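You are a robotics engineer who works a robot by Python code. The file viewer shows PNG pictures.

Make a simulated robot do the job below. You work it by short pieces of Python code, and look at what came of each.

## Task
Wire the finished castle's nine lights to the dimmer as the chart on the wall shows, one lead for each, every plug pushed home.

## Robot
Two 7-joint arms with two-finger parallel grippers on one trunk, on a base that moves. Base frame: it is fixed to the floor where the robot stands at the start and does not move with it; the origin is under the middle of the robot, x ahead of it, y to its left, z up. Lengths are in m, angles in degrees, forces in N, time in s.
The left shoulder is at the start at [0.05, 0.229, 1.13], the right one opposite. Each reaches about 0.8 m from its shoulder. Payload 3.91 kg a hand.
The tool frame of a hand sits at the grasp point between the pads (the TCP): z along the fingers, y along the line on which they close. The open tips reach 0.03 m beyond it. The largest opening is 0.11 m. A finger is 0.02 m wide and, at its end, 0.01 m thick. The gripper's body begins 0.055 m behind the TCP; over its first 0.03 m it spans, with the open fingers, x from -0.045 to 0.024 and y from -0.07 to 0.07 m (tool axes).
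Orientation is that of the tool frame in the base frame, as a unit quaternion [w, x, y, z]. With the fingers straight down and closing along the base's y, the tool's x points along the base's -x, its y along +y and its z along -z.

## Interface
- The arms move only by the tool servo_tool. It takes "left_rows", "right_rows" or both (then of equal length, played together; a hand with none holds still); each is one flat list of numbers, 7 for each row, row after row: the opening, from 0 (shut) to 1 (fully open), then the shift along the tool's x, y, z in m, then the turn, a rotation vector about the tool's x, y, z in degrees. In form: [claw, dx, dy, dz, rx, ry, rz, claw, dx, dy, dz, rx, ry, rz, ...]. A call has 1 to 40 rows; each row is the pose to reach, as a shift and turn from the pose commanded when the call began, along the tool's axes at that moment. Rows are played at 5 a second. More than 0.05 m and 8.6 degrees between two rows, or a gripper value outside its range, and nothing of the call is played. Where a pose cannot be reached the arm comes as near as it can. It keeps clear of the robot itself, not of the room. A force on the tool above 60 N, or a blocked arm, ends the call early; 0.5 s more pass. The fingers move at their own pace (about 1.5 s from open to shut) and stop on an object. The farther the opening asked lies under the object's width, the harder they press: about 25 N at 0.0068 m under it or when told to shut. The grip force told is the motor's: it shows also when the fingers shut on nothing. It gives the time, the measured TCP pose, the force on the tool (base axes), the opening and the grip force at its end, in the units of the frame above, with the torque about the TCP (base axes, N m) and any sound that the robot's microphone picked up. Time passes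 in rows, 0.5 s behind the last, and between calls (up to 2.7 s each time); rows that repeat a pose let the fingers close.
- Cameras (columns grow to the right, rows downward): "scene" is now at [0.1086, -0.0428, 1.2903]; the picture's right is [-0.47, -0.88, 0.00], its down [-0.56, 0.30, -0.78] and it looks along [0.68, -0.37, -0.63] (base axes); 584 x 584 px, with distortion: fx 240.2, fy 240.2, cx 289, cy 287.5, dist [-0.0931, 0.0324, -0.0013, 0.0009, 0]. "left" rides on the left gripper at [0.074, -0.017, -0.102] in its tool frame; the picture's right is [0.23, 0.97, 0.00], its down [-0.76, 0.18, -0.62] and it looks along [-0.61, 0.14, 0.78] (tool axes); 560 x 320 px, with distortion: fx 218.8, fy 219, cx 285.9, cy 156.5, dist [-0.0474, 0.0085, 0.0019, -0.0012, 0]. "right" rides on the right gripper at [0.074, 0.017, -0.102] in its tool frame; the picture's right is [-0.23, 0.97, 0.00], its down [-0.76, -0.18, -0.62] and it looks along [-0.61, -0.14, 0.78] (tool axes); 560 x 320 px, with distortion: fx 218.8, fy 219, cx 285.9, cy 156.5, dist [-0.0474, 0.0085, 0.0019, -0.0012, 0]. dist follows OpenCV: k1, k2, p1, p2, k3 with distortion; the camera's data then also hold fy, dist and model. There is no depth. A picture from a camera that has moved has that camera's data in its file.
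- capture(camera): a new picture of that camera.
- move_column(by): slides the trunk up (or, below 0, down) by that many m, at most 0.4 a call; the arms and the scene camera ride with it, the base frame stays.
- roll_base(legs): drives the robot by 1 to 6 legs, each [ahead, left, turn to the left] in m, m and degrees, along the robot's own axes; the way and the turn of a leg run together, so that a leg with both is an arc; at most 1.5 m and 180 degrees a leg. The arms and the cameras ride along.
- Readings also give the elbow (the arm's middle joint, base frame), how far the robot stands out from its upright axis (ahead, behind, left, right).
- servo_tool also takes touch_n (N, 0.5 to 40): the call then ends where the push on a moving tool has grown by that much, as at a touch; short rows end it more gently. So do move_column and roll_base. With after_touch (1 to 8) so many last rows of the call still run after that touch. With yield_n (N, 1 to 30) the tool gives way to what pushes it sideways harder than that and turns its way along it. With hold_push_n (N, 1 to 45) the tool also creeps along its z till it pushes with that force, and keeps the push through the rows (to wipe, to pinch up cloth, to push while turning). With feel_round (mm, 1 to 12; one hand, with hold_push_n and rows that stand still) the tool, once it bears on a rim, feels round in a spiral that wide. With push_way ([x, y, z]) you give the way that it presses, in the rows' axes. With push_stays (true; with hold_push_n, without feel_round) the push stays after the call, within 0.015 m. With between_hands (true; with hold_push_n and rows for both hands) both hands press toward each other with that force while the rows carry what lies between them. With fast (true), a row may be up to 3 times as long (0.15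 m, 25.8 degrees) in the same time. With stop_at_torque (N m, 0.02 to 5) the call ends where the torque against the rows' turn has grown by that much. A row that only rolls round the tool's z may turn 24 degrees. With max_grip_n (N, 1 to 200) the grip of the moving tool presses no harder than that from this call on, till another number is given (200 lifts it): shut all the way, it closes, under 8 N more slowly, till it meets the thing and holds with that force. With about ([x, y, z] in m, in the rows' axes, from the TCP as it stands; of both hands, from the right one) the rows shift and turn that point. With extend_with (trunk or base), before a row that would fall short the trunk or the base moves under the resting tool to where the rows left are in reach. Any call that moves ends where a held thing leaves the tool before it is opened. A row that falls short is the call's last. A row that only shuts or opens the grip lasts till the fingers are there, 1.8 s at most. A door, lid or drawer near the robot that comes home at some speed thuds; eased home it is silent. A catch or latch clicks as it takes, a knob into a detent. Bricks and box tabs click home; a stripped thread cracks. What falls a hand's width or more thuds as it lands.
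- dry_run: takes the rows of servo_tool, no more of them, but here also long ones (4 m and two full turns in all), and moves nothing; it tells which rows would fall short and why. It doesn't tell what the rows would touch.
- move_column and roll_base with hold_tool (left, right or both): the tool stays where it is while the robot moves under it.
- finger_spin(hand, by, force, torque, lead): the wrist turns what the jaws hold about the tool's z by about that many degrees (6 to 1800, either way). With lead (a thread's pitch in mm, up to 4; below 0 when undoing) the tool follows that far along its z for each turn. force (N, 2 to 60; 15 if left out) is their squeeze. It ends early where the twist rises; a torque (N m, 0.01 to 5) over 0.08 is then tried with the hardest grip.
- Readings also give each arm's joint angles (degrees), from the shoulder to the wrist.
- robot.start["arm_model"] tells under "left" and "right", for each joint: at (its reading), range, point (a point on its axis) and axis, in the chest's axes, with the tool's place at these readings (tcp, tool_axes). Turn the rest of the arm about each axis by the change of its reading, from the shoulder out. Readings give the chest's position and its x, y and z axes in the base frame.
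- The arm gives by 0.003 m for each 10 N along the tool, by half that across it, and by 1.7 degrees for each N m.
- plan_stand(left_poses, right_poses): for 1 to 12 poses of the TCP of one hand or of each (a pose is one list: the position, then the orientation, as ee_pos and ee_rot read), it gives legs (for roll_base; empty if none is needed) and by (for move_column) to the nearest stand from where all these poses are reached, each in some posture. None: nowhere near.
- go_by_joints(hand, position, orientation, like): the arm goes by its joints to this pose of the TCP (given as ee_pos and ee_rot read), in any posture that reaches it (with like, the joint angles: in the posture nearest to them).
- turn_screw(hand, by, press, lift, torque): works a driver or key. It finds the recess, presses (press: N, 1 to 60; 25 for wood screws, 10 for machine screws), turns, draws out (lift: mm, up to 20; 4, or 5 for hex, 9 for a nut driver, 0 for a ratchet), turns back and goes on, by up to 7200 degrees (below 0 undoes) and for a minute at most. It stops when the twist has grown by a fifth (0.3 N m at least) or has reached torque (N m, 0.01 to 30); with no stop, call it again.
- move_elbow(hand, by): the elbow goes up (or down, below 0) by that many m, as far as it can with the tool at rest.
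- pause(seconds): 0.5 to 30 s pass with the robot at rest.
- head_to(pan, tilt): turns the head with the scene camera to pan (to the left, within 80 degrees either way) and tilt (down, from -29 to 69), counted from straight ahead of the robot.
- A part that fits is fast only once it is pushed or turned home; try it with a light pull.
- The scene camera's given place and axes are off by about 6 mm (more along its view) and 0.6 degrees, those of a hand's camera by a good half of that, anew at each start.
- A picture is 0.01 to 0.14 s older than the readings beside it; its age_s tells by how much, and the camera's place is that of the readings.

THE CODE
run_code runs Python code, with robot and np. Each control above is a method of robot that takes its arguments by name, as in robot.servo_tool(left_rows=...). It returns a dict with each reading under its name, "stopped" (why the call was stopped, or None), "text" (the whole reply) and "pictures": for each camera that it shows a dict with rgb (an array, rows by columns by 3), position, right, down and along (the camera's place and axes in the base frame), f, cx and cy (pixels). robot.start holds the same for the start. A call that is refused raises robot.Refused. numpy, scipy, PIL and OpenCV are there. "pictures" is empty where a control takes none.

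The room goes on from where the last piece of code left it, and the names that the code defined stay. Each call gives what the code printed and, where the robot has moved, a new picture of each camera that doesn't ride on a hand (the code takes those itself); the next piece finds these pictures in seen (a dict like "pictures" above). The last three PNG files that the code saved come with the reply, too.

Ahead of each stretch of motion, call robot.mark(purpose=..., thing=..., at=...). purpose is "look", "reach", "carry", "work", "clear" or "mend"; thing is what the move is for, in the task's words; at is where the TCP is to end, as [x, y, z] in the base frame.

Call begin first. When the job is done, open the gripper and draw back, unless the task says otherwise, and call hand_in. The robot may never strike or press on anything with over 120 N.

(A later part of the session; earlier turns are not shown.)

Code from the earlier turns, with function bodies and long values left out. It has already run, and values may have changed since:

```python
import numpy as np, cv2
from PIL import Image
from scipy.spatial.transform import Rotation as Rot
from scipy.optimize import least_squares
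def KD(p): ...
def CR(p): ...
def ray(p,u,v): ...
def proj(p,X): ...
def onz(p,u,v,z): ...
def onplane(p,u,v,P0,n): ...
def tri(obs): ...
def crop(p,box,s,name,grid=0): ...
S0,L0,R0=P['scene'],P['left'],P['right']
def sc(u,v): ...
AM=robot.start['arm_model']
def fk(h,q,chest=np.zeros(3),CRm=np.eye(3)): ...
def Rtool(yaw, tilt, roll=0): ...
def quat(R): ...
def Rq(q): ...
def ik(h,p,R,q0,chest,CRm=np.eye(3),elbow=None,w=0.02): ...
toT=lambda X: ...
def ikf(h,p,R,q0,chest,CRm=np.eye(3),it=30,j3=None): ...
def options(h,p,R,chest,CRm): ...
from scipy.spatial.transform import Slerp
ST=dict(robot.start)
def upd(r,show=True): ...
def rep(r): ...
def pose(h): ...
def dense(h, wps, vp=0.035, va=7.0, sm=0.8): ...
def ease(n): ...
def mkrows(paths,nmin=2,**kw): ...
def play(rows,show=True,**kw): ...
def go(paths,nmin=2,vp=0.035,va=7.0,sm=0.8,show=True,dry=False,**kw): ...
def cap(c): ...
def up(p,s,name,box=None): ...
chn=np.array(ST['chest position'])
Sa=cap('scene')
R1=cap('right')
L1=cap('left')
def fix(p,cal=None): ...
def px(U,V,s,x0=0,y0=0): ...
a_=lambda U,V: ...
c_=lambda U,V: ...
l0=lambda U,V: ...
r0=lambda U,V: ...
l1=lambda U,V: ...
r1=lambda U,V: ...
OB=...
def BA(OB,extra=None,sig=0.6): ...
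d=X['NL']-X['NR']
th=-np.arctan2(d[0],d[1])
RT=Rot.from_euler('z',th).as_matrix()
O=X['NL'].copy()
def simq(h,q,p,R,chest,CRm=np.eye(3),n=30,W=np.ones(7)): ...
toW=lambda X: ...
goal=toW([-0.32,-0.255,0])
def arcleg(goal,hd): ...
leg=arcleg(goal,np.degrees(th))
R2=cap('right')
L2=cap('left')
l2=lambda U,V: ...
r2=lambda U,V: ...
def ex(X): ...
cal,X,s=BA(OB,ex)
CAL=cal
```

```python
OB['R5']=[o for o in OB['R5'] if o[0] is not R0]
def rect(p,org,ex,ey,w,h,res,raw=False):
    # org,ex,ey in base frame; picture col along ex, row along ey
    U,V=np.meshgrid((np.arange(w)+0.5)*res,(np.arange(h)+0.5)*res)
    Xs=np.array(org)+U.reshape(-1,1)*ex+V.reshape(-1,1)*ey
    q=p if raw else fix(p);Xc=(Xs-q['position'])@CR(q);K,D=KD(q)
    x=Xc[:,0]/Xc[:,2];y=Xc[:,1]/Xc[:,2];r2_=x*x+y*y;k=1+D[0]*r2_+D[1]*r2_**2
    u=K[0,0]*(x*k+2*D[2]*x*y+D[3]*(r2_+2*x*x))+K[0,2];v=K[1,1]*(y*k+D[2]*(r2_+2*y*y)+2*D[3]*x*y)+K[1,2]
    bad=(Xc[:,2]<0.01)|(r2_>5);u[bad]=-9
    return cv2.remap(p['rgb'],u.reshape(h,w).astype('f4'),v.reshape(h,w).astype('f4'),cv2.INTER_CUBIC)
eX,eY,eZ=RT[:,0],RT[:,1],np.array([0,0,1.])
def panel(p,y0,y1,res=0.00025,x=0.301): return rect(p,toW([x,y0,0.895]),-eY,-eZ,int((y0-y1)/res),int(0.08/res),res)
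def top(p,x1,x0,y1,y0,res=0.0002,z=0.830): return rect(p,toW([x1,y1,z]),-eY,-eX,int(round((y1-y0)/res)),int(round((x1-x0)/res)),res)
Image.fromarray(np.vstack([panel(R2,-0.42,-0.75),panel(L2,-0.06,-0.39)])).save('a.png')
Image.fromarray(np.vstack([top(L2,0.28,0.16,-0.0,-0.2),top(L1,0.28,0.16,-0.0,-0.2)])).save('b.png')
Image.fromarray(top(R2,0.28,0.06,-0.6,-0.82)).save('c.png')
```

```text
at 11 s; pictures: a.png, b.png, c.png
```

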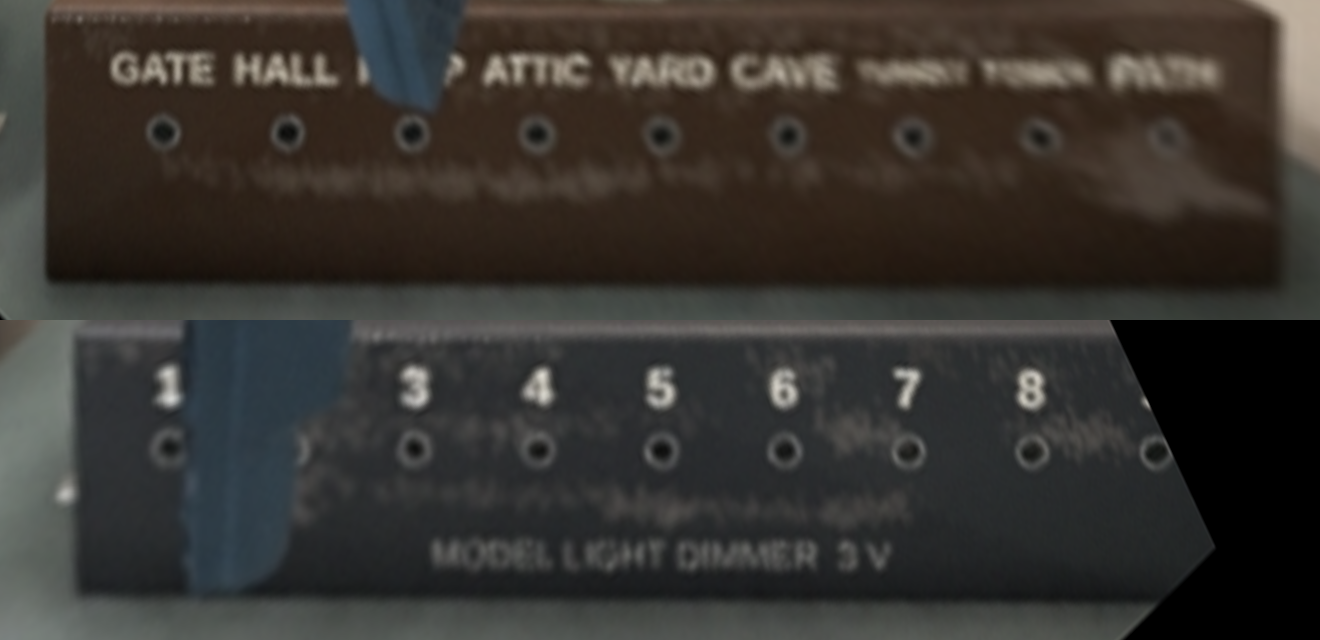

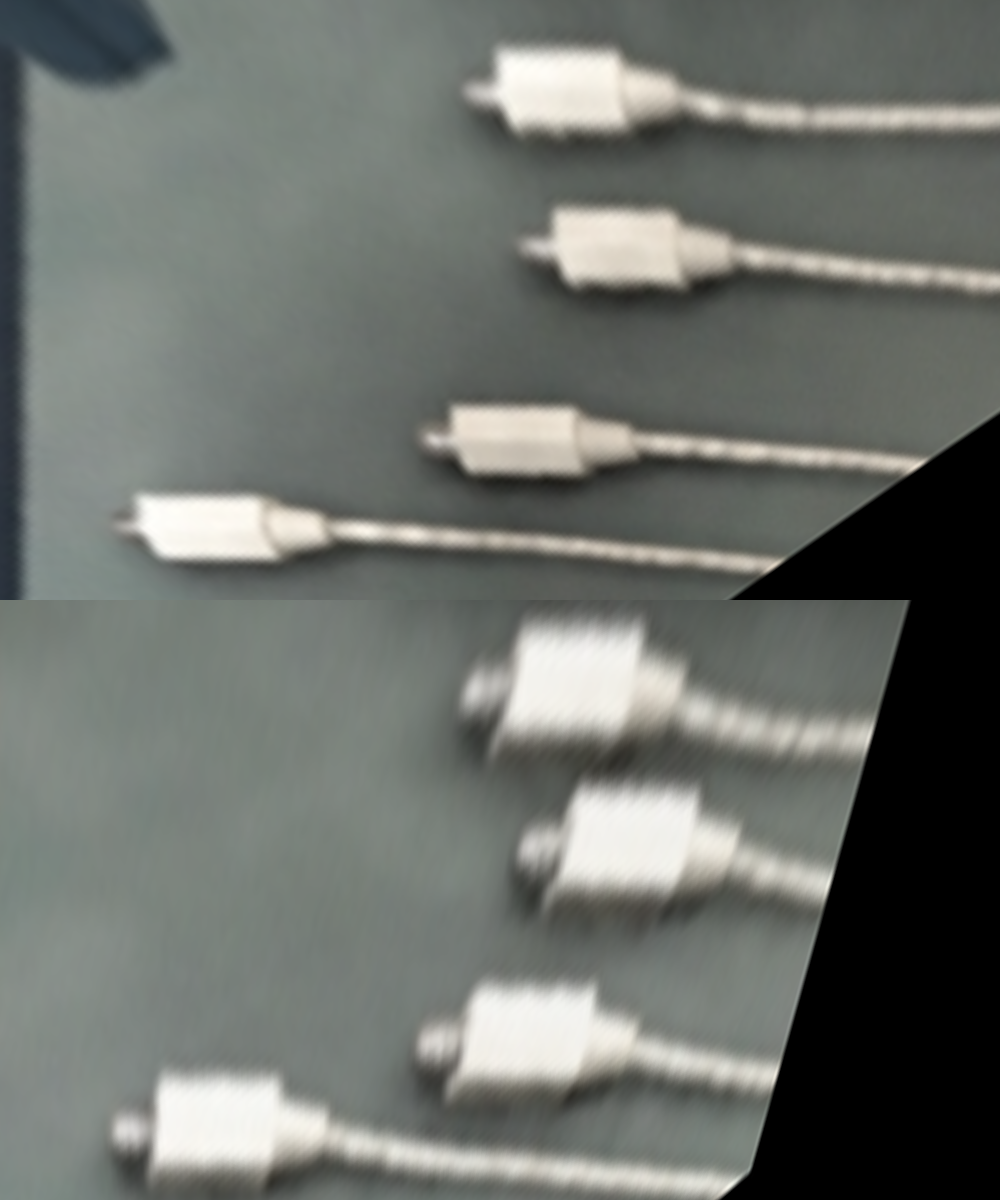

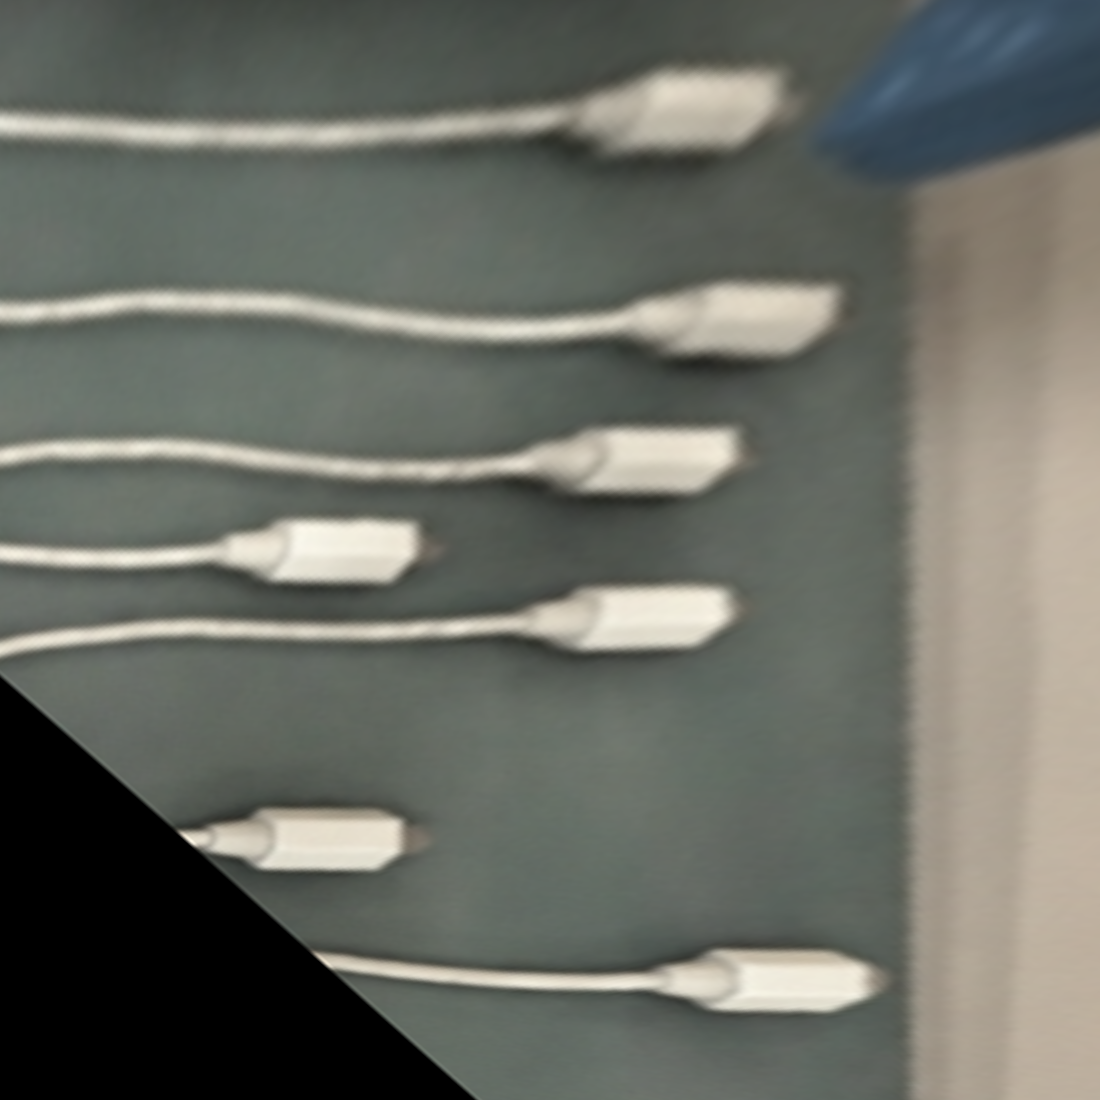

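```python
for uv in [(657,413),(760,368),(1000,270),(1090,238),(1165,232)]: print('hill foot',toT(onz(fix(R2),*px(*uv,2.5),0.889)))
Sc=cap('scene')
def T3(obs): 
    Xx,e=tri([(fix(p),u,v) for p,u,v in obs]);return toT(Xx),e
print('door foot',T3([r2(880,438),a_(808,482),c_(721,50)]))
print('right tower foot',T3([r2(728,484),a_(885,462),c_(800,36)]))
# gripper features in the tool frame, from symmetric assumption
for nm,p in(('L',L2),('R',R2)):
    q=fix(p);print(nm,(q['position']-p['tp'])@p['tR'],(CR(q).T@p['tR']).round(3))
def intool(p,U,V,s,axis,val):
    q=fix(p);o,d=ray(q,*px(U,V,s));o=(o-p['tp'])@p['tR'];d=d@p['tR'];return o+d*(val-o[axis])/d[axis]
print('rail R',intool(R2,288,572,2.5,2,-0.055),intool(R2,1170,433,2.5,2,-0.055),intool(R2,187,724,2.5,0,0.024),intool(R2,1315,590,2.5,0,0.024))
print('rail L',intool(L2,195,434,2.5,2,-0.055),intool(L2,1180,576,2.5,2,-0.055))
print('tips R',[intool(R2,*uv,2.5,1,y) for uv,y in [((505,324),-0.055),((533,375),-0.055),((930,230),0.055),((928,295),0.055)]])
up(R2,8,'a.png',(150,110,310,230));up(R2,8,'b.png',(340,70,500,190));up(L2,8,'c.png',(200,85,360,215))
```

```text
hill foot [ 0.3225 -0.7076  0.889 ]
hill foot [ 0.3192 -0.6312  0.889 ]
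hill foot [ 0.3193 -0.509   0.889 ]
hill foot [ 0.323  -0.4743  0.889 ]
hill foot [ 0.3427 -0.4471  0.889 ]
door foot (array([ 0.3273, -0.5801,  0.9425]), [0.0004, 0.0005, 0.0005])
right tower foot (array([ 0.3401, -0.6743,  0.94  ]), [0.0011, 0.0042, 0.0033])
L [ 0.0686 -0.0095 -0.0956] [[ 0.228  0.974 -0.002]
 [-0.76   0.177 -0.625]
 [-0.608  0.144  0.78 ]]
R [ 0.0723  0.0196 -0.1016] [[-0.223  0.975 -0.007]
 [-0.761 -0.179 -0.624]
 [-0.61  -0.133  0.781]]
rail R [ 0.017  -0.0591 -0.055 ] [ 0.0174  0.0638 -0.055 ] [ 0.024  -0.0492 -0.0795] [ 0.024   0.0585 -0.0791]
rail L [ 0.0192 -0.0539 -0.055 ] [ 0.0202  0.0674 -0.055 ]
tips R [array([ 0.0072, -0.055 ,  0.03  ]), array([-0.0114, -0.055 ,  0.0303]), array([0.0183, 0.055 , 0.0097]), array([0.0018, 0.055 , 0.0107])]
at 11 s; pictures: a.png, b.png, c.png
```

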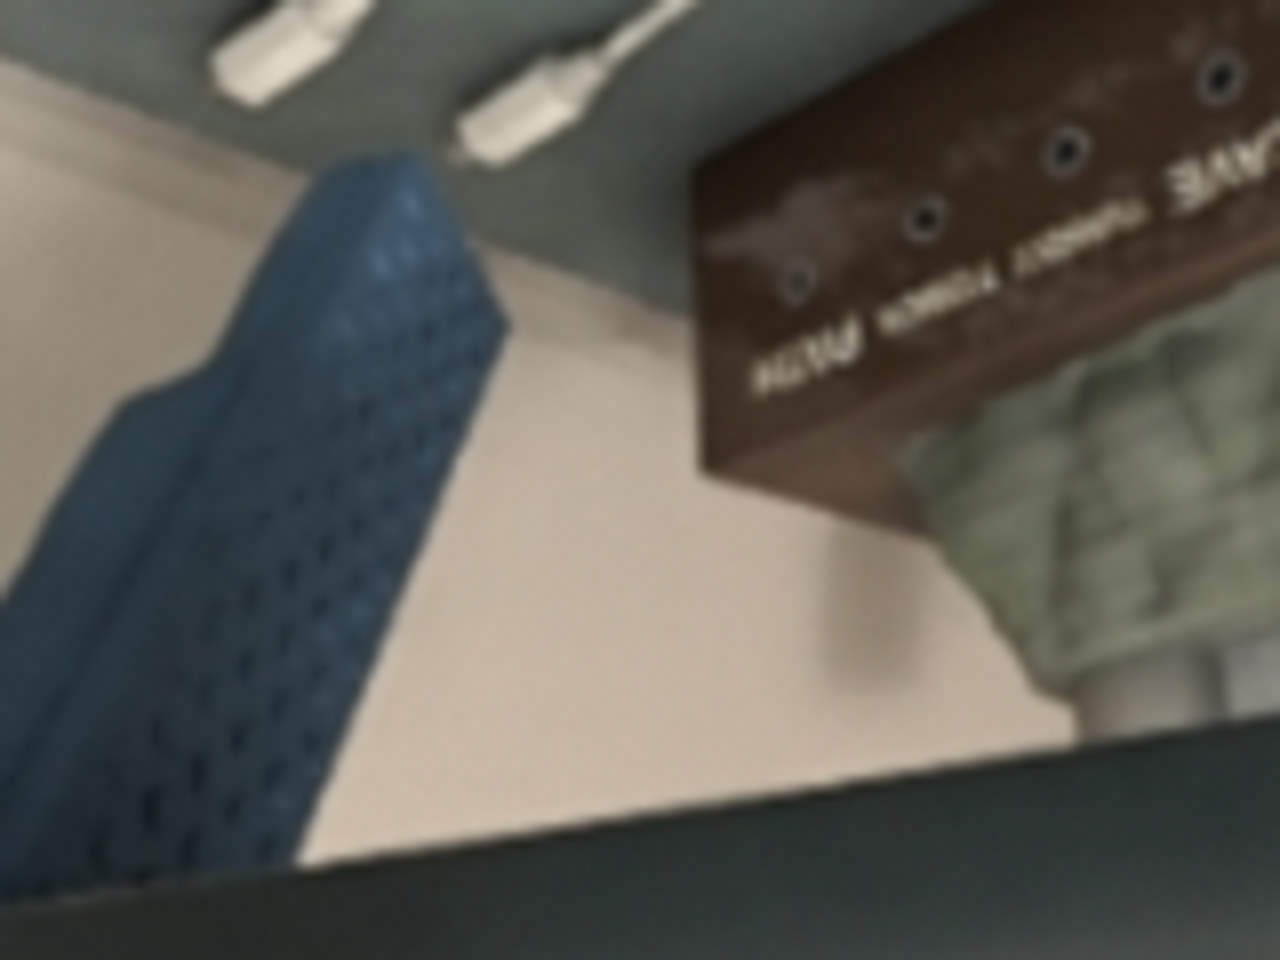

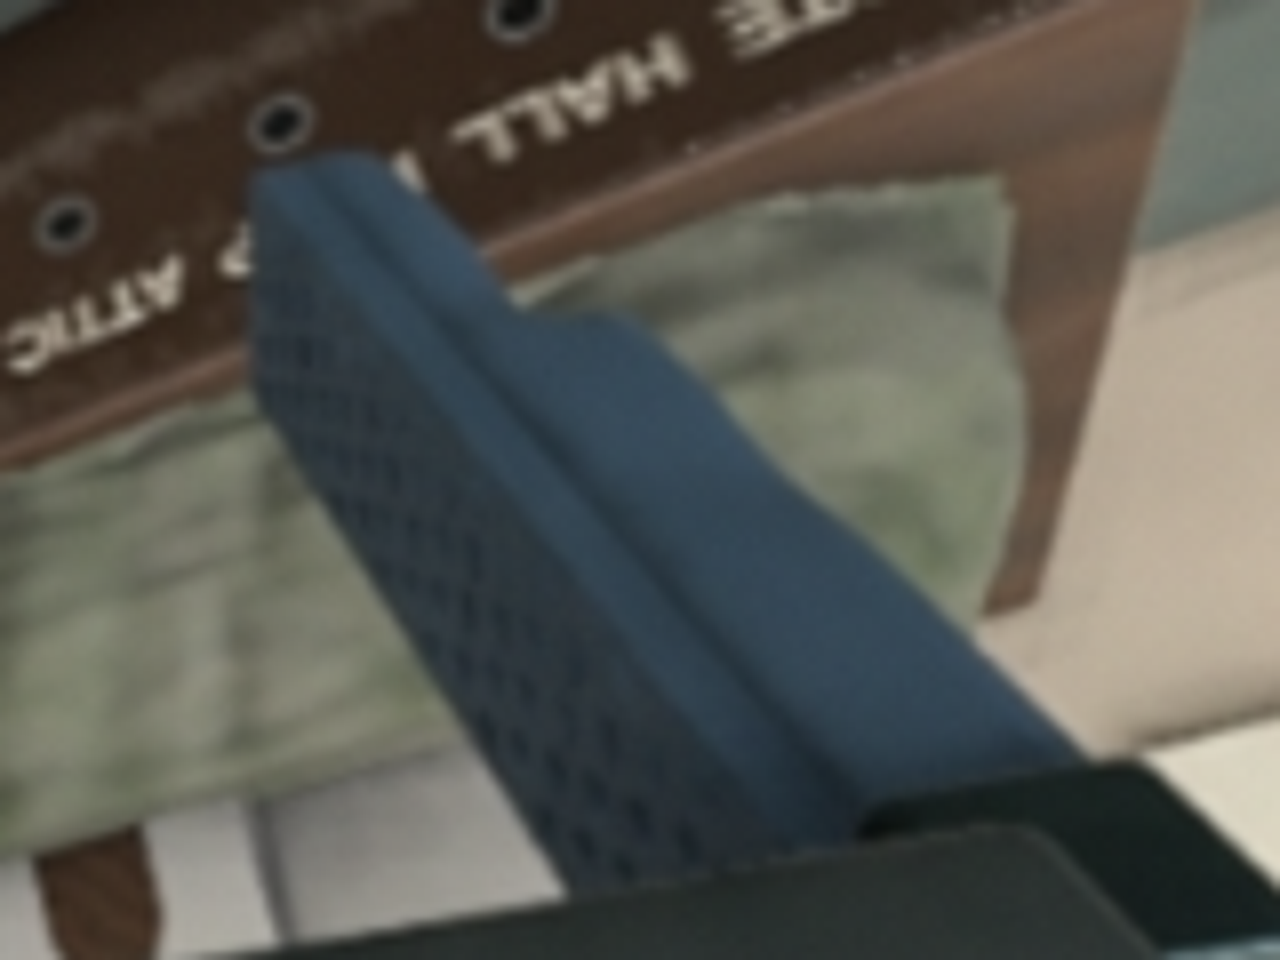

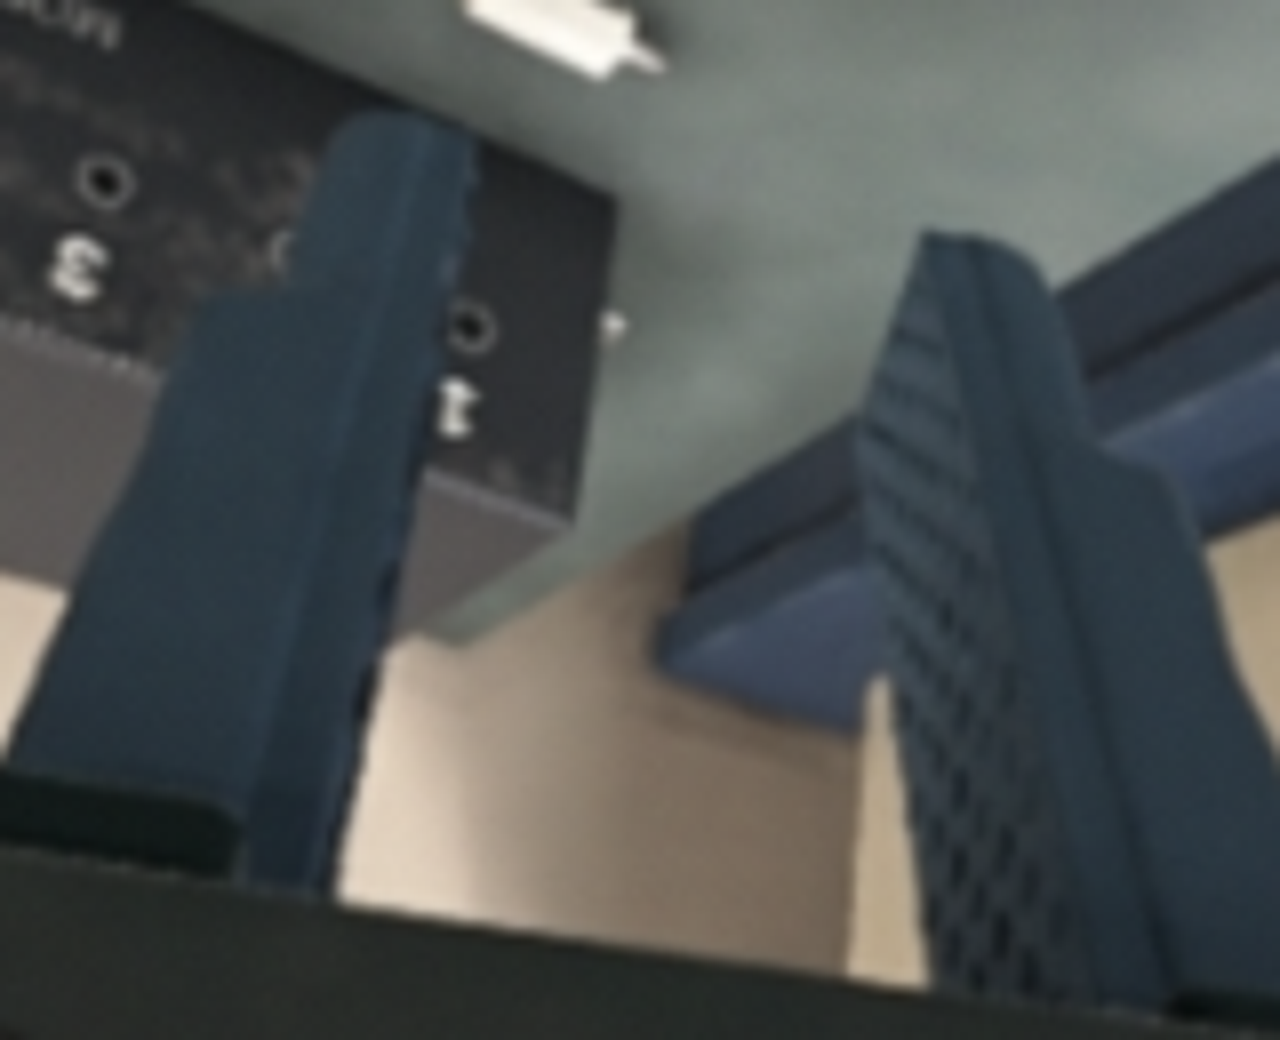

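```python
TH=np.degrees(th)
def chest(): return np.array(ST['chest position']),np.array(ST['chest axes']).T
LP={k:toT(X[f'L{k}']) for k in range(1,10)};RP={k:toT(X[f'R{k}']) for k in range(1,10)}
dY=lambda k:-0.1026-0.0308*(k-1); cY=lambda j:-0.4606-0.031*(j-1)
CAS={3:1,6:2,1:3,4:4,8:5,2:6,9:7,5:8,7:9}
ORDER=[5,2,1,7,4,9,3,8,6]
def tp(g,yaw,tilt=15):
    R=Rtool(yaw+TH,tilt);return toW(g)-R[:,2]*0.027,R
def runsim(h,q,seq,c,C,verbose=True):
    rg=np.array(AM[h]['range']);out=[]
    for nm,(p,R) in seq:
        q,el=simq(h,q,p,R,c,C,n=10)
        err=np.linalg.norm(fk(h,q,c,C)[0]-p)
        m=np.minimum(q-rg[:,0],rg[:,1]-q)
        wall=(toT(el)[:,1].min()+0.82-0.076)
        if verbose: print(nm,np.round(q),'margin j%d %.0f'%(m.argmin()+1,m.min()),'wall %.3f'%wall if h=='right' else '','elbz %.2f'%el[-1,2],'ERR %.3f'%err if err>0.002 else '')
    return q
c,C=chest()
for h,PP,yaw,sy in (('right',RP,-90,lambda ch:cY(CAS[ch])),('left',LP,90,dY)):
    seq=[]
    for k,chn_ in enumerate(ORDER,1):
        g=PP[k]
        seq+=[(f'pre{k}',tp(g+[0,0,0.045],yaw)),(f'pick{k}',tp(g,yaw)),(f'app{chn_}',tp([0.25,sy(chn_),0.885],0)),(f'in{chn_}',tp([0.286,sy(chn_),0.862],0))]
    runsim(h,np.array(ST[h+'_joint angles']),seq,c,C)
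```

```text
pre1 [ 58.  33. -28.  48.  26. -97.  83.] margin j6 18 wall 0.042 elbz 1.05 
pick1 [ 56.  31. -28.  43.  26. -91.  83.] margin j6 24 wall 0.101 elbz 1.04 
app5 [ 46.  47. -31.  74.  53. -88.   7.] margin j6 27 wall 0.044 elbz 1.04 
in5 [ 52.  40. -33.  59.  50. -83.   2.] margin j6 32 wall 0.046 elbz 1.04 
pre2 [  48.   40.  -24.   64.   30. -102.   86.] margin j6 13 wall 0.063 elbz 1.03 
pick2 [ 45.  39. -25.  60.  29. -96.  86.] margin j6 19 wall 0.069 elbz 1.02 
app2 [ 46.  43. -34.  80.  51. -90.  16.] margin j6 25 wall 0.057 elbz 1.03 
in2 [ 51.  37. -36.  67.  48. -85.  11.] margin j6 30 wall 0.061 elbz 1.03 
pre3 [  41.   43.  -22.   75.   33. -106.   91.] margin j6 9 wall 0.057 elbz 1.02 
pick3 [  38.   41.  -23.   72.   32. -100.   92.] margin j6 15 wall 0.058 elbz 1.00 
app1 [ 48.  35. -39.  85.  46. -94.  28.] margin j6 21 wall 0.064 elbz 1.02 
in1 [ 52.  30. -41.  73.  44. -88.  23.] margin j6 27 wall 0.095 elbz 1.02 
pre4 [  37.   40.  -22.   87.   32. -113.  100.] margin j6 2 wall 0.070 elbz 1.00 
pick4 [  34.   39.  -23.   84.   31. -107.  100.] margin j6 8 wall 0.070 elbz 0.98 
app7 [ 48.  49. -31.  69.  55. -86.   3.] margin j6 29 wall 0.036 elbz 1.05 
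in7 [ 54.  41. -34.  54.  52. -81.  -3.] margin j6 34 wall 0.039 elbz 1.05 
pre5 [  35.   48.  -21.   85.   38. -108.   96.] margin j6 7 wall 0.038 elbz 1.02 
pick5 [  32.   46.  -22.   82.   36. -102.   96.] margin j6 13 wall 0.038 elbz 1.00 
app4 [ 48.  39. -39.  84.  49. -92.  25.] margin j6 23 wall 0.045 elbz 1.03 
in4 [ 52.  34. -41.  72.  47. -87.  20.] margin j6 28 wall 0.079 elbz 1.03 
pre6 [  27.   47.  -19.  102.   39. -114.  107.] margin j6 1 wall 0.039 elbz 1.00 
pick6 [  23.   46.  -21.   98.   36. -108.  107.] margin j6 7 wall 0.040 elbz 0.98 
app9 [ 47.  46. -35.  77.  54. -88.  13.] margin j6 27 wall 0.036 elbz 1.04 
in9 [ 52.  40. -37.  64.  51. -83.   8.] margin j6 32 wall 0.048 elbz 1.04 
pre7 [  18.   62.  -13.   98.   50. -103.  101.] margin j6 12 wall -0.010 elbz 1.04 
pick7 [ 15.  60. -15.  95.  46. -97. 101.] margin j6 18 wall -0.009 elbz 1.03 
app3 [ 52.  30. -46.  86.  46. -94.  36.] margin j6 21 wall 0.004 elbz 1.02 
in3 [ 55.  26. -48.  73.  44. -88.  31.] margin j6 27 wall 0.121 elbz 1.02 
pre8 [  11.   57.  -12.  119.   47. -113.  117.] margin j6 2 wall 0.004 elbz 1.01 
pick8 [   7.   55.  -15.  116.   43. -106.  117.] margin j6 9 wall 0.005 elbz 1.00 
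app8 [ 48.  42. -39.  83.  52. -90.  22.] margin j6 25 wall 0.012 elbz 1.03 
in8 [ 52.  37. -41.  70.  49. -85.  17.] margin j6 30 wall 0.065 elbz 1.03 
pre9 [ -4.  73.  -4. 116.  58. -97. 115.] margin j6 18 wall -0.034 elbz 1.09 
pick9 [ -4.  69.  -9. 113.  52. -93. 114.] margin j6 22 wall -0.033 elbz 1.06 
app6 [ 51.  34. -45.  86.  48. -93.  33.] margin j6 22 wall -0.018 elbz 1.03 
in6 [ 54.  29. -47.  73.  46. -87.  28.] margin j6 28 wall 0.103 elbz 1.03 
pre1 [ 83.  12. -97.  55.  79. -90. 135.] margin j6 25  elbz 1.14 
pick1 [ 79.  10. -99.  51.  77. -85. 134.] margin j6 30  elbz 1.12 
app5 [  86.   12. -100.   73.   76.  -72.   65.] margin j2 35  elbz 1.15 
in5 [  83.    7. -100.   59.   77.  -68.   56.] margin j2 30  elbz 1.14 
pre2 [ 84.  15. -98.  66.  79. -91. 143.] margin j6 24  elbz 1.14 
pick2 [  80.   13. -100.   62.   77.  -86.  142.] margin j6 29  elbz 1.12 
app2 [  87.   27. -102.   82.   76.  -69.   60.] margin j3 45  elbz 1.16 
in2 [  84.   21. -101.   69.   78.  -66.   53.] margin j2 44  elbz 1.15 
pre3 [ 85.  23. -99.  80.  79. -91. 149.] margin j7 23  elbz 1.15 
pick3 [  80.   21. -101.   77.   76.  -86.  149.] margin j7 23  elbz 1.13 
app1 [  88.   31. -103.   84.   77.  -68.   57.] margin j3 44  elbz 1.17 
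in1 [  85.   26. -102.   71.   79.  -65.   50.] margin j3 45  elbz 1.15 
pre4 [  86.   34. -102.   89.   79.  -89.  147.] margin j7 25  elbz 1.16 
pick4 [  82.   32. -104.   86.   76.  -84.  148.] margin j7 24  elbz 1.14 
app7 [  86.    1. -101.   63.   78.  -72.   65.] margin j2 24  elbz 1.15 
in7 [  82.   -5. -101.   46.   79.  -69.   55.] margin j2 18  elbz 1.14 
pre5 [  86.   28. -102.   95.   80.  -91.  159.] margin j7 13  elbz 1.16 
pick5 [  82.   26. -104.   92.   76.  -86.  159.] margin j7 13  elbz 1.13 
app4 [  88.   17. -103.   77.   78.  -69.   64.] margin j2 40  elbz 1.17 
in4 [  85.   12. -103.   63.   79.  -66.   56.] margin j2 35  elbz 1.15 
pre6 [  88.   40. -105.  105.   78.  -89.  157.] margin j7 15  elbz 1.16 
pick6 [  83.   38. -107.  101.   74.  -84.  157.] margin j7 15  elbz 1.14 
app9 [  85.  -12. -101.   47.   79.  -72.   63.] margin j2 11  elbz 1.15 
in9 [  80.  -23. -100.   20.   81.  -68.   46.] margin j2 0  elbz 1.13 
pre7 [  87.   27. -103.  105.   80.  -91.  170.] margin j7 2  elbz 1.16 
pick7 [  82.   25. -106.  102.   76.  -87.  170.] margin j7 2  elbz 1.13 
app3 [  90.   21. -105.   80.   79.  -67.   63.] margin j3 42  elbz 1.17 
in3 [  86.   16. -105.   66.   80.  -65.   55.] margin j2 39  elbz 1.15 
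pre8 [  89.   45. -109.  120.   76.  -88.  167.] margin j7 5  elbz 1.17 
pick8 [  84.   44. -112.  117.   71.  -84.  167.] margin j7 5  elbz 1.15 
app8 [  87.   -5. -103.   56.   80.  -71.   65.] margin j2 18  elbz 1.16 
in8 [  82.  -12. -102.   36.   82.  -68.   53.] margin j2 11  elbz 1.14 
pre9 [  89.   35. -108.  121.   79.  -90.  178.] margin j7 -6  elbz 1.17 
pick9 [  84.   33. -112.  118.   73.  -86.  178.] margin j7 -6  elbz 1.14 
app6 [  89.    6. -105.   68.   81.  -69.   66.] margin j2 29  elbz 1.17 
in6 [  85.    1. -105.   53.   82.  -66.   57.] margin j2 24  elbz 1.15
at 11 s; pictures: none, as the robot has not moved
```

```python
ORDER=[5,2,1,7,4,3,9,8,6]
for p in (L0,L1,L2,R0,R1,R2): print(p['cam'],(p['position']-p['tp'])@p['tR'],np.degrees(Rot.from_matrix(p['tR'].T@CR(p)).as_rotvec()))
def enh(p,box,s,name,g=0.55):
    im=(255*(p['rgb']/255.)**g).astype('u1');im=Image.fromarray(im).crop(box);im.resize((im.width*s,im.height*s),Image.BICUBIC).save(name)
enh(R2,(60,110,540,310),3,'a.png');enh(L0,(50,70,530,310),3,'b.png')
```

```text
left [ 0.0734 -0.0178 -0.1016] [-32.3869 -25.7053  73.8042]
left [ 0.0734 -0.0189 -0.1044] [-32.5268 -25.8963  73.7895]
left [ 0.0724 -0.016  -0.1039] [-32.5461 -25.8672  73.75  ]
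right [ 0.0716  0.0169 -0.1015] [-27.312  -34.3309  98.711 ]
right [ 0.0732  0.0165 -0.1006] [-27.3283 -34.536   98.6759]
right [ 0.0743  0.0168 -0.1009] [-27.5051 -34.5571  98.6679]
at 11 s; pictures: a.png, b.png
```

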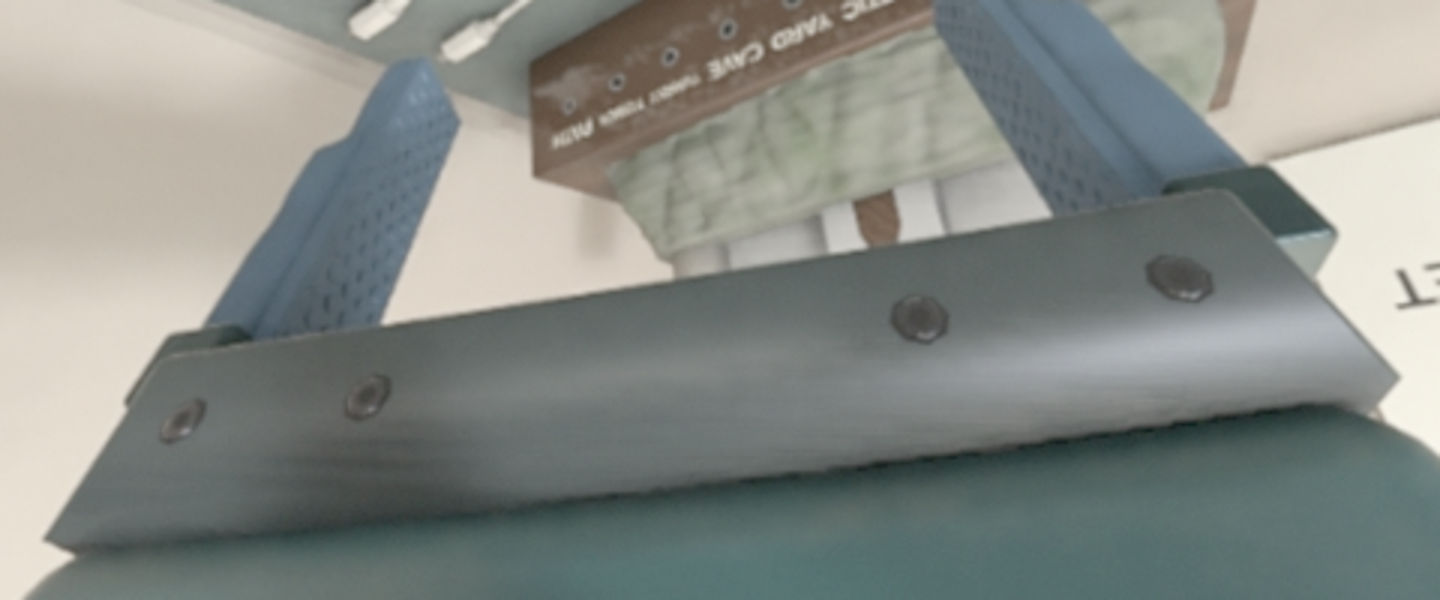

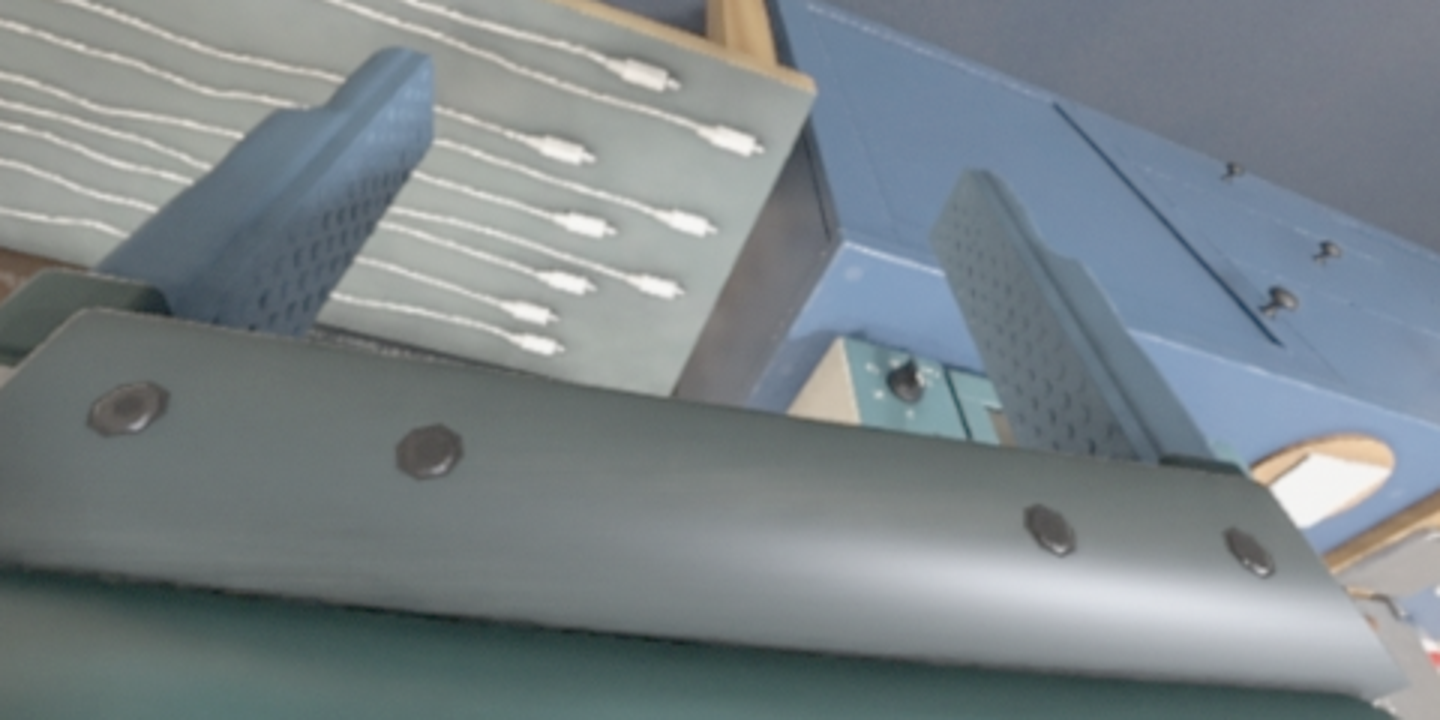

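```python
KH,DH=KD(L0);KS,DS=KD(S0)
def pj(Xc,K,D):
    Xc=np.atleast_2d(Xc);x=Xc[:,0]/Xc[:,2];y=Xc[:,1]/Xc[:,2];r2_=x*x+y*y;k=1+D[0]*r2_+D[1]*r2_**2
    return np.c_[K[0,0]*(x*k+2*D[2]*x*y+D[3]*(r2_+2*x*x))+K[0,2],K[1,1]*(y*k+D[2]*(r2_+2*y*y)+2*D[3]*x*y)+K[1,2]]
rv=lambda v:cv2.Rodrigues(np.array(v,float))[0]
MN={'left':(np.array([0.074,-0.017,-0.102]),Rot.from_matrix([p['tR'].T@CR(p) for p in(L0,L1,L2)]).mean().as_matrix()),
    'right':(np.array([0.074,0.017,-0.102]),Rot.from_matrix([p['tR'].T@CR(p) for p in(R0,R1,R2)]).mean().as_matrix())}
def toolpose(p):
    t,R=MN[p['cam']];Rc=CR(p)@R.T
    Rm=Rot.from_matrix([Rc,p['tR']]).mean().as_matrix()
    return 0.5*(p['position']-Rm@t+p['tp']),Rm
GF={'right':[(px(183,419,3,60,110),('s',-1,0)),(px(367,396,3,60,110),('s',-1,1)),(px(919,318,3,60,110),('s',1,1)),(px(1180,278,3,60,110),('s',1,0)),
 (px(44,540,3,60,110),('r',-1)),(px(1399,376,3,60,110),('r',1)),
 (px(425,153,8,150,110),('t',1,-0.055)),(px(512,325,8,150,110),('t',-1,-0.055)),(px(250,176,8,340,70),('t',1,0.055)),(px(255,392,8,340,70),('t',-1,0.055))],
'left':[(px(128,408,3,50,70),('s',-1,0)),(px(430,451,3,50,70),('s',-1,1)),(px(1050,529,3,50,70),('s',1,1)),(px(1250,552,3,50,70),('s',1,0)),(px(1409,683,3,50,70),('r',1)),
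 (px(433,56,3,50,70),('t',1,-0.055)),(px(435,138,3,50,70),('t',-1,-0.055)),(px(967,170,3,50,70),('t',1,0.055)),(px(930,238,3,50,70),('t',-1,0.055)),
 (px(476,133,8,200,85),('t',1,-0.0165)),(px(922,231,8,200,85),('t',1,0.0165)),(px(853,425,8,200,85),('t',-1,0.0165))]}
g0=np.array([0.022,-0.06,0.05,0.03,0.024,0.06,-0.08,0.01,0.03])
def gpt(k,g):
    if k[0]=='s': return np.array([g[0],k[1]*g[2+k[2]],g[1]])
    if k[0]=='r': return np.array([g[4],k[1]*g[5],g[6]])
    return np.array([k[1]*g[7],k[2],g[8]])
for p in (S0,Sa,L0,R0,L1,R1): p['ep']=0
for p in (L2,R2,Sc): p['ep']=1
def BA2(OB,extra=None,sig=0.5,X0=None):
    names=list(OB);X0=np.array([tri(OB[n])[0] for n in names]);cams=['scene','left','right']
    ims=list({id(o[0]):o[0] for n in names for o in OB[n]}.values());ni=len(ims)
    per=[([i for i,n in enumerate(names) for o in OB[n] if o[0] is p],np.array([o[1:] for n in names for o in OB[n] if o[0] is p])) for p in ims]
    base=[(np.array(p['position']),CR(p)) if p['cam']=='scene' else toolpose(p) for p in ims]
    def unpack(x): return {c:x[6*i:6*i+6] for i,c in enumerate(cams)},x[18:27],x[27:30],x[30:30+6*ni].reshape(-1,6),x[30+6*ni:].reshape(-1,3)
    def f(x):
        cal,g,dr,nz,Xw=unpack(x);r=[]
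        M={c:(MN[c][0]+MN[c][1]@cal[c][:3],MN[c][1]@rv(cal[c][3:])) for c in('left','right')};M['scene']=(cal['scene'][:3],rv(cal['scene'][3:]))
        for p,(t,R),n,(ix,uv) in zip(ims,base,nz,per):
            t=t+n[:3];R=R@rv(n[3:])
            if p.get('ep',1)==0: Rd=rv([0,0,dr[2]]);t=Rd@t+[dr[0],dr[1],0];R=Rd@R
            m=M[p['cam']];Xc=(Xw[ix]-(t+R@m[0]))@(R@m[1])
            r.append(((pj(Xc,*((KS,DS) if p['cam']=='scene' else (KH,DH)))-uv)/sig).ravel())
        for c in('left','right'):
            r.append(((pj((np.array([gpt(k,g) for _,k in GF[c]])-M[c][0])@M[c][1],KH,DH)-np.array([u for u,_ in GF[c]]))/0.6).ravel())
        for c in cams:
            k=1 if c=='scene' else 0.55
            r+=[cal[c][:3]/(np.array([0.004,0.004,0.008])*k),cal[c][3:]/np.radians(0.5*k)]
        r+=[(g[7:]-g0[7:])/0.0007,dr/[0.002,0.002,0.003],(nz/np.r_[[0.0006]*3,[0.0015]*3]).ravel()]
        if extra: r.append(extra(dict(zip(names,Xw))))
        return np.concatenate(r)
    s=least_squares(f,np.r_[np.zeros(18),g0,np.zeros(3+6*ni),X0.ravel()],loss='soft_l1',x_scale=0.01,max_nfev=40)
    cal,g,dr,nz,Xw=unpack(s.x);print('rms',np.sqrt(np.mean(s.fun**2)),'g',g,'drift',dr)
    print({c:(v[:3]*1000,np.degrees(v[3:])) for c,v in cal.items()})
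    return cal,dict(zip(names,Xw)),s,nz
cal,X,s,nz=BA2(OB,ex);print(nz*1000)
for k,v in X.items():print(k,toT(v))
```

```text
rms 0.6791386244602658 g [ 0.0225 -0.0636  0.0456  0.025   0.0219  0.0546 -0.0736  0.0093  0.029 ] drift [0.0005 0.0002 0.0001]
{'scene': (array([ 2.5434,  3.4743, -2.5261]), array([ 0.0774,  0.5319, -0.5295])), 'left': (array([ 0.7697,  0.2953, 13.2983]), array([ 0.083 , -0.0457,  0.2076])), 'right': (array([-0.5796, -0.9577,  6.9153]), array([-0.2388,  0.3842,  0.4166]))}
[[-0.1103  0.1465  0.1229 -0.0368  0.1938  0.3964]
 [ 0.0437 -0.1684 -0.1633  0.077  -0.0049 -0.6174]
 [ 0.3676  0.7393  0.0804 -1.1067 -0.5531 -0.4022]
 [-0.0619  0.1156  0.9543 -1.4537 -0.7115 -0.5899]
 [ 0.1413 -0.5951 -0.0513  0.9609  0.0254 -0.0901]
 [-0.3235 -0.1201 -0.5372 -0.1483  0.0915  1.02  ]
 [-0.2423 -0.7016 -0.6012  0.0982  0.7362  0.4541]
 [ 0.1942  0.637   0.3875 -0.3662  0.1395  0.1032]]
NL [0.0074 0.001  0.8181]
NR [ 0.0004 -0.7943  0.8167]
FL [ 0.5474 -0.006   0.8176]
dimLb [ 0.3131 -0.0815  0.8187]
dimRb [ 0.3102 -0.3805  0.8184]
dimRt [ 0.3072 -0.3793  0.885 ]
dimLt [ 0.3122 -0.0808  0.8851]
casLb [ 0.306  -0.4363  0.8206]
casRt [ 0.3063 -0.7486  0.8843]
L1 [ 0.2672 -0.1168  0.8268]
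L2 [ 0.2363 -0.1278  0.8264]
L3 [ 0.199  -0.1077  0.8252]
L4 [ 0.1808 -0.0451  0.8257]
L5 [ 0.1432 -0.1063  0.8257]
L6 [ 0.1212 -0.0415  0.8254]
L7 [ 0.0926 -0.1311  0.8257]
L8 [ 0.0529 -0.0358  0.8249]
L9 [ 0.0286 -0.0964  0.8263]
R9 [ 0.0222 -0.7243  0.8258]
R8 [ 0.0389 -0.6619  0.8255]
R7 [ 0.0864 -0.7613  0.8249]
R6 [ 0.1151 -0.6693  0.8255]
R5 [ 0.1583 -0.7317  0.8256]
R4 [ 0.1722 -0.671   0.8262]
d9 [ 0.3075 -0.3552  0.8579]
d8 [ 0.3089 -0.325   0.8573]
d5 [ 0.3077 -0.2308  0.858 ]
d4 [ 0.3079 -0.1997  0.8583]
d3 [ 0.3085 -0.1683  0.8584]
d2 [ 0.3095 -0.1374  0.8581]
d1 [ 0.3103 -0.106   0.8579]
c1 [ 0.3036 -0.466   0.8587]
c2 [ 0.3036 -0.4971  0.8582]
c4 [ 0.2997 -0.5586  0.8603]
c5 [ 0.2996 -0.5893  0.8604]
c6 [ 0.3007 -0.6208  0.8593]
R3 [ 0.1903 -0.7345  0.8253]
R2 [ 0.218  -0.7532  0.826 ]
R1 [ 0.2598 -0.7424  0.8259]
at 11 s; pictures: none, as the robot has not moved
```

```python
import inspect
GS=np.array([0.002,0.004])
def BA2(OB,extra=None,sig=0.5,X0=None):
    names=list(OB);X0=np.array([tri(OB[n])[0] for n in names]);cams=['scene','left','right']
    ims=list({id(o[0]):o[0] for n in names for o in OB[n]}.values());ni=len(ims)
    per=[([i for i,n in enumerate(names) for o in OB[n] if o[0] is p],np.array([o[1:] for n in names for o in OB[n] if o[0] is p])) for p in ims]
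    base=[(np.array(p['position']),CR(p)) if p['cam']=='scene' else toolpose(p) for p in ims]
    def unpack(x): return {c:x[6*i:6*i+6] for i,c in enumerate(cams)},x[18:27],x[27:30],x[30:30+6*ni].reshape(-1,6),x[30+6*ni:].reshape(-1,3)
    def f(x):
        cal,g,dr,nz,Xw=unpack(x);r=[]
        M={c:(MN[c][0]+MN[c][1]@cal[c][:3],MN[c][1]@rv(cal[c][3:])) for c in('left','right')};M['scene']=(cal['scene'][:3],rv(cal['scene'][3:]))
        for p,(t,R),n,(ix,uv) in zip(ims,base,nz,per):
            t=t+n[:3];R=R@rv(n[3:])
            if p.get('ep',1)==0: Rd=rv([0,0,dr[2]]);t=Rd@t+[dr[0],dr[1],0];R=Rd@R
            m=M[p['cam']];Xc=(Xw[ix]-(t+R@m[0]))@(R@m[1])
            r.append(((pj(Xc,*((KS,DS) if p['cam']=='scene' else (KH,DH)))-uv)/sig).ravel())
        for c in('left','right'):
            r.append(((pj((np.array([gpt(k,g) for _,k in GF[c]])-M[c][0])@M[c][1],KH,DH)-np.array([u for u,_ in GF[c]]))/0.6).ravel())
        for c in cams:
            k=1 if c=='scene' else 0.55
            r+=[cal[c][:3]/(np.array([0.004,0.004,0.008])*k),cal[c][3:]/np.radians(0.5*k)]
        r+=[(g[7:]-g0[7:])/GS,dr/[0.002,0.002,0.003],(nz/np.r_[[0.0006]*3,[0.0015]*3]).ravel()]
        if extra: r.append(extra(dict(zip(names,Xw))))
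        return np.concatenate(r)
    s=least_squares(f,np.r_[np.zeros(18),g0,np.zeros(3+6*ni),X0.ravel()],loss='soft_l1',f_scale=2,x_scale=0.01,max_nfev=40)
    cal,g,dr,nz,Xw=unpack(s.x);print('rms',np.sqrt(np.mean(s.fun**2)),'g',g,'drift',dr)
    print({c:(v[:3]*1000,np.degrees(v[3:])) for c,v in cal.items()})
    sd=np.sqrt(np.diag(np.linalg.inv(s.jac.T@s.jac)));print('sd',sd[6:18]*1000,sd[25:27]*1000)
    return cal,dict(zip(names,Xw)),s,nz
cal,X,s,nz=BA2(OB,ex)
for k in 'NL NR dimLb dimRb casLb L1 L2 R1 R2 d1 d5 d9 c1 c6'.split():print(k,toT(X[k]))
```

```text
rms 0.6540669519624754 g [ 0.0225 -0.0667  0.0454  0.0249  0.0218  0.0544 -0.0767  0.0092  0.0258] drift [ 0.0005  0.0001 -0.0002]
{'scene': (array([ 2.5059,  1.8456, -3.7491]), array([ 0.0622,  0.5375, -0.5647])), 'left': (array([ 0.7737,  2.3741, 11.0098]), array([ 0.152 , -0.0325,  0.215 ])), 'right': (array([-0.6574,  1.0996,  4.6329]), array([-0.1926,  0.4137,  0.3866]))}
sd [0.2821 1.0327 1.1157 2.3516 1.9118 1.3439 0.2735 1.0215 1.119  2.1941 1.8132 1.2516] [0.143  1.4692]
NL [0.0061 0.0003 0.8214]
NR [-0.0007 -0.7928  0.8202]
dimLb [ 0.3107 -0.0821  0.822 ]
dimRb [ 0.3079 -0.3801  0.8217]
casLb [ 0.3041 -0.4361  0.8237]
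L1 [ 0.265  -0.1173  0.8301]
L2 [ 0.2342 -0.1283  0.8297]
R1 [ 0.258  -0.741   0.8292]
R2 [ 0.2163 -0.7518  0.8293]
d1 [ 0.308  -0.1066  0.8611]
d5 [ 0.3056 -0.2309  0.8611]
d9 [ 0.3053 -0.355   0.8611]
c1 [ 0.3019 -0.4656  0.8616]
c6 [ 0.299  -0.6201  0.8623]
at 11 s; pictures: none, as the robot has not moved
```

```python
CAL=cal
def mount(c): return MN[c][0]+MN[c][1]@CAL[c][:3],MN[c][1]@rv(CAL[c][3:])
def fix(p,cal=None):
    q=dict(p)
    if p['cam']=='scene':
        c=CAL['scene'];R=CR(p);q['position']=np.array(p['position'])+R@c[:3];R2_=R@rv(c[3:])
    else:
        t,R=toolpose(p);m=mount(p['cam']);q['position']=t+R@m[0];R2_=R@m[1]
    q['right'],q['down'],q['along']=R2_.T;return q
d=X['d1']-X['c6'];d2=X['NL']-X['NR'];print(np.degrees(np.arctan2(d[0],d[1])),np.degrees(np.arctan2(d2[0],d2[1])))
th=np.radians(-6.6);TH=-6.6;RT=Rot.from_euler('z',th).as_matrix();O=X['NL'].copy();O[2]=0;eX,eY=RT[:,0],RT[:,1]
LP={k:toT(X[f'L{k}']) for k in range(1,10)};RP={k:toT(X[f'R{k}']) for k in range(1,10)}
GZ=0.0225 # grip point beyond TCP
def tp(g,yaw,tilt=15):
    R=Rtool(yaw+TH,tilt);return toW(g)-R[:,2]*GZ,R
gl=LP[1]+[-0.005,-0.004,0.04];gr=RP[1]+[-0.014,0.004,0.04]
print(gl,gr)
robot.mark(purpose='reach',thing='first lead, both plugs',at=list(tp(gr,-90)[0]))
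go({'left':[(*tp(gl+[-0.03,0,0.025],65),0.22),(*tp(gl,90),0.2)],'right':[(*tp(gr+[-0.035,0.03,0.025],-70),0.4),(*tp(gr,-90),0.2)]})
R3=cap('right');L3=cap('left');up(R3,2.5,'a.png');up(L3,2.5,'b.png')
```

```text
7.0452968992261615 6.541160863958054
[ 0.255  -0.1191  0.8701] [ 0.245  -0.7348  0.8692]
t 14.2 stopped: None
  extra {"left joints allow a turn about the tool's z of": [300.0, -40.0], "right joints allow a turn about the tool's z of": [110.0, -270.0]}
  left [0.729, -0.1082, 0.8928] F [-0.2, 0.4, -0.4] op 0.0222 0.1 q [ 82.  11. -98.  54.  78. -89. 134.] elb [0.5194, 0.0546, 1.1335]
  right [0.6502, -0.7085, 0.8916] F [-0.2, 0.3, 0.2] op 0.0219 0.0 q [ 54.  35. -27.  53.  28. -98.  85.] elb [0.3635, -0.5988, 1.0406]
at 14 s; pictures: scene, a.png, b.png
```

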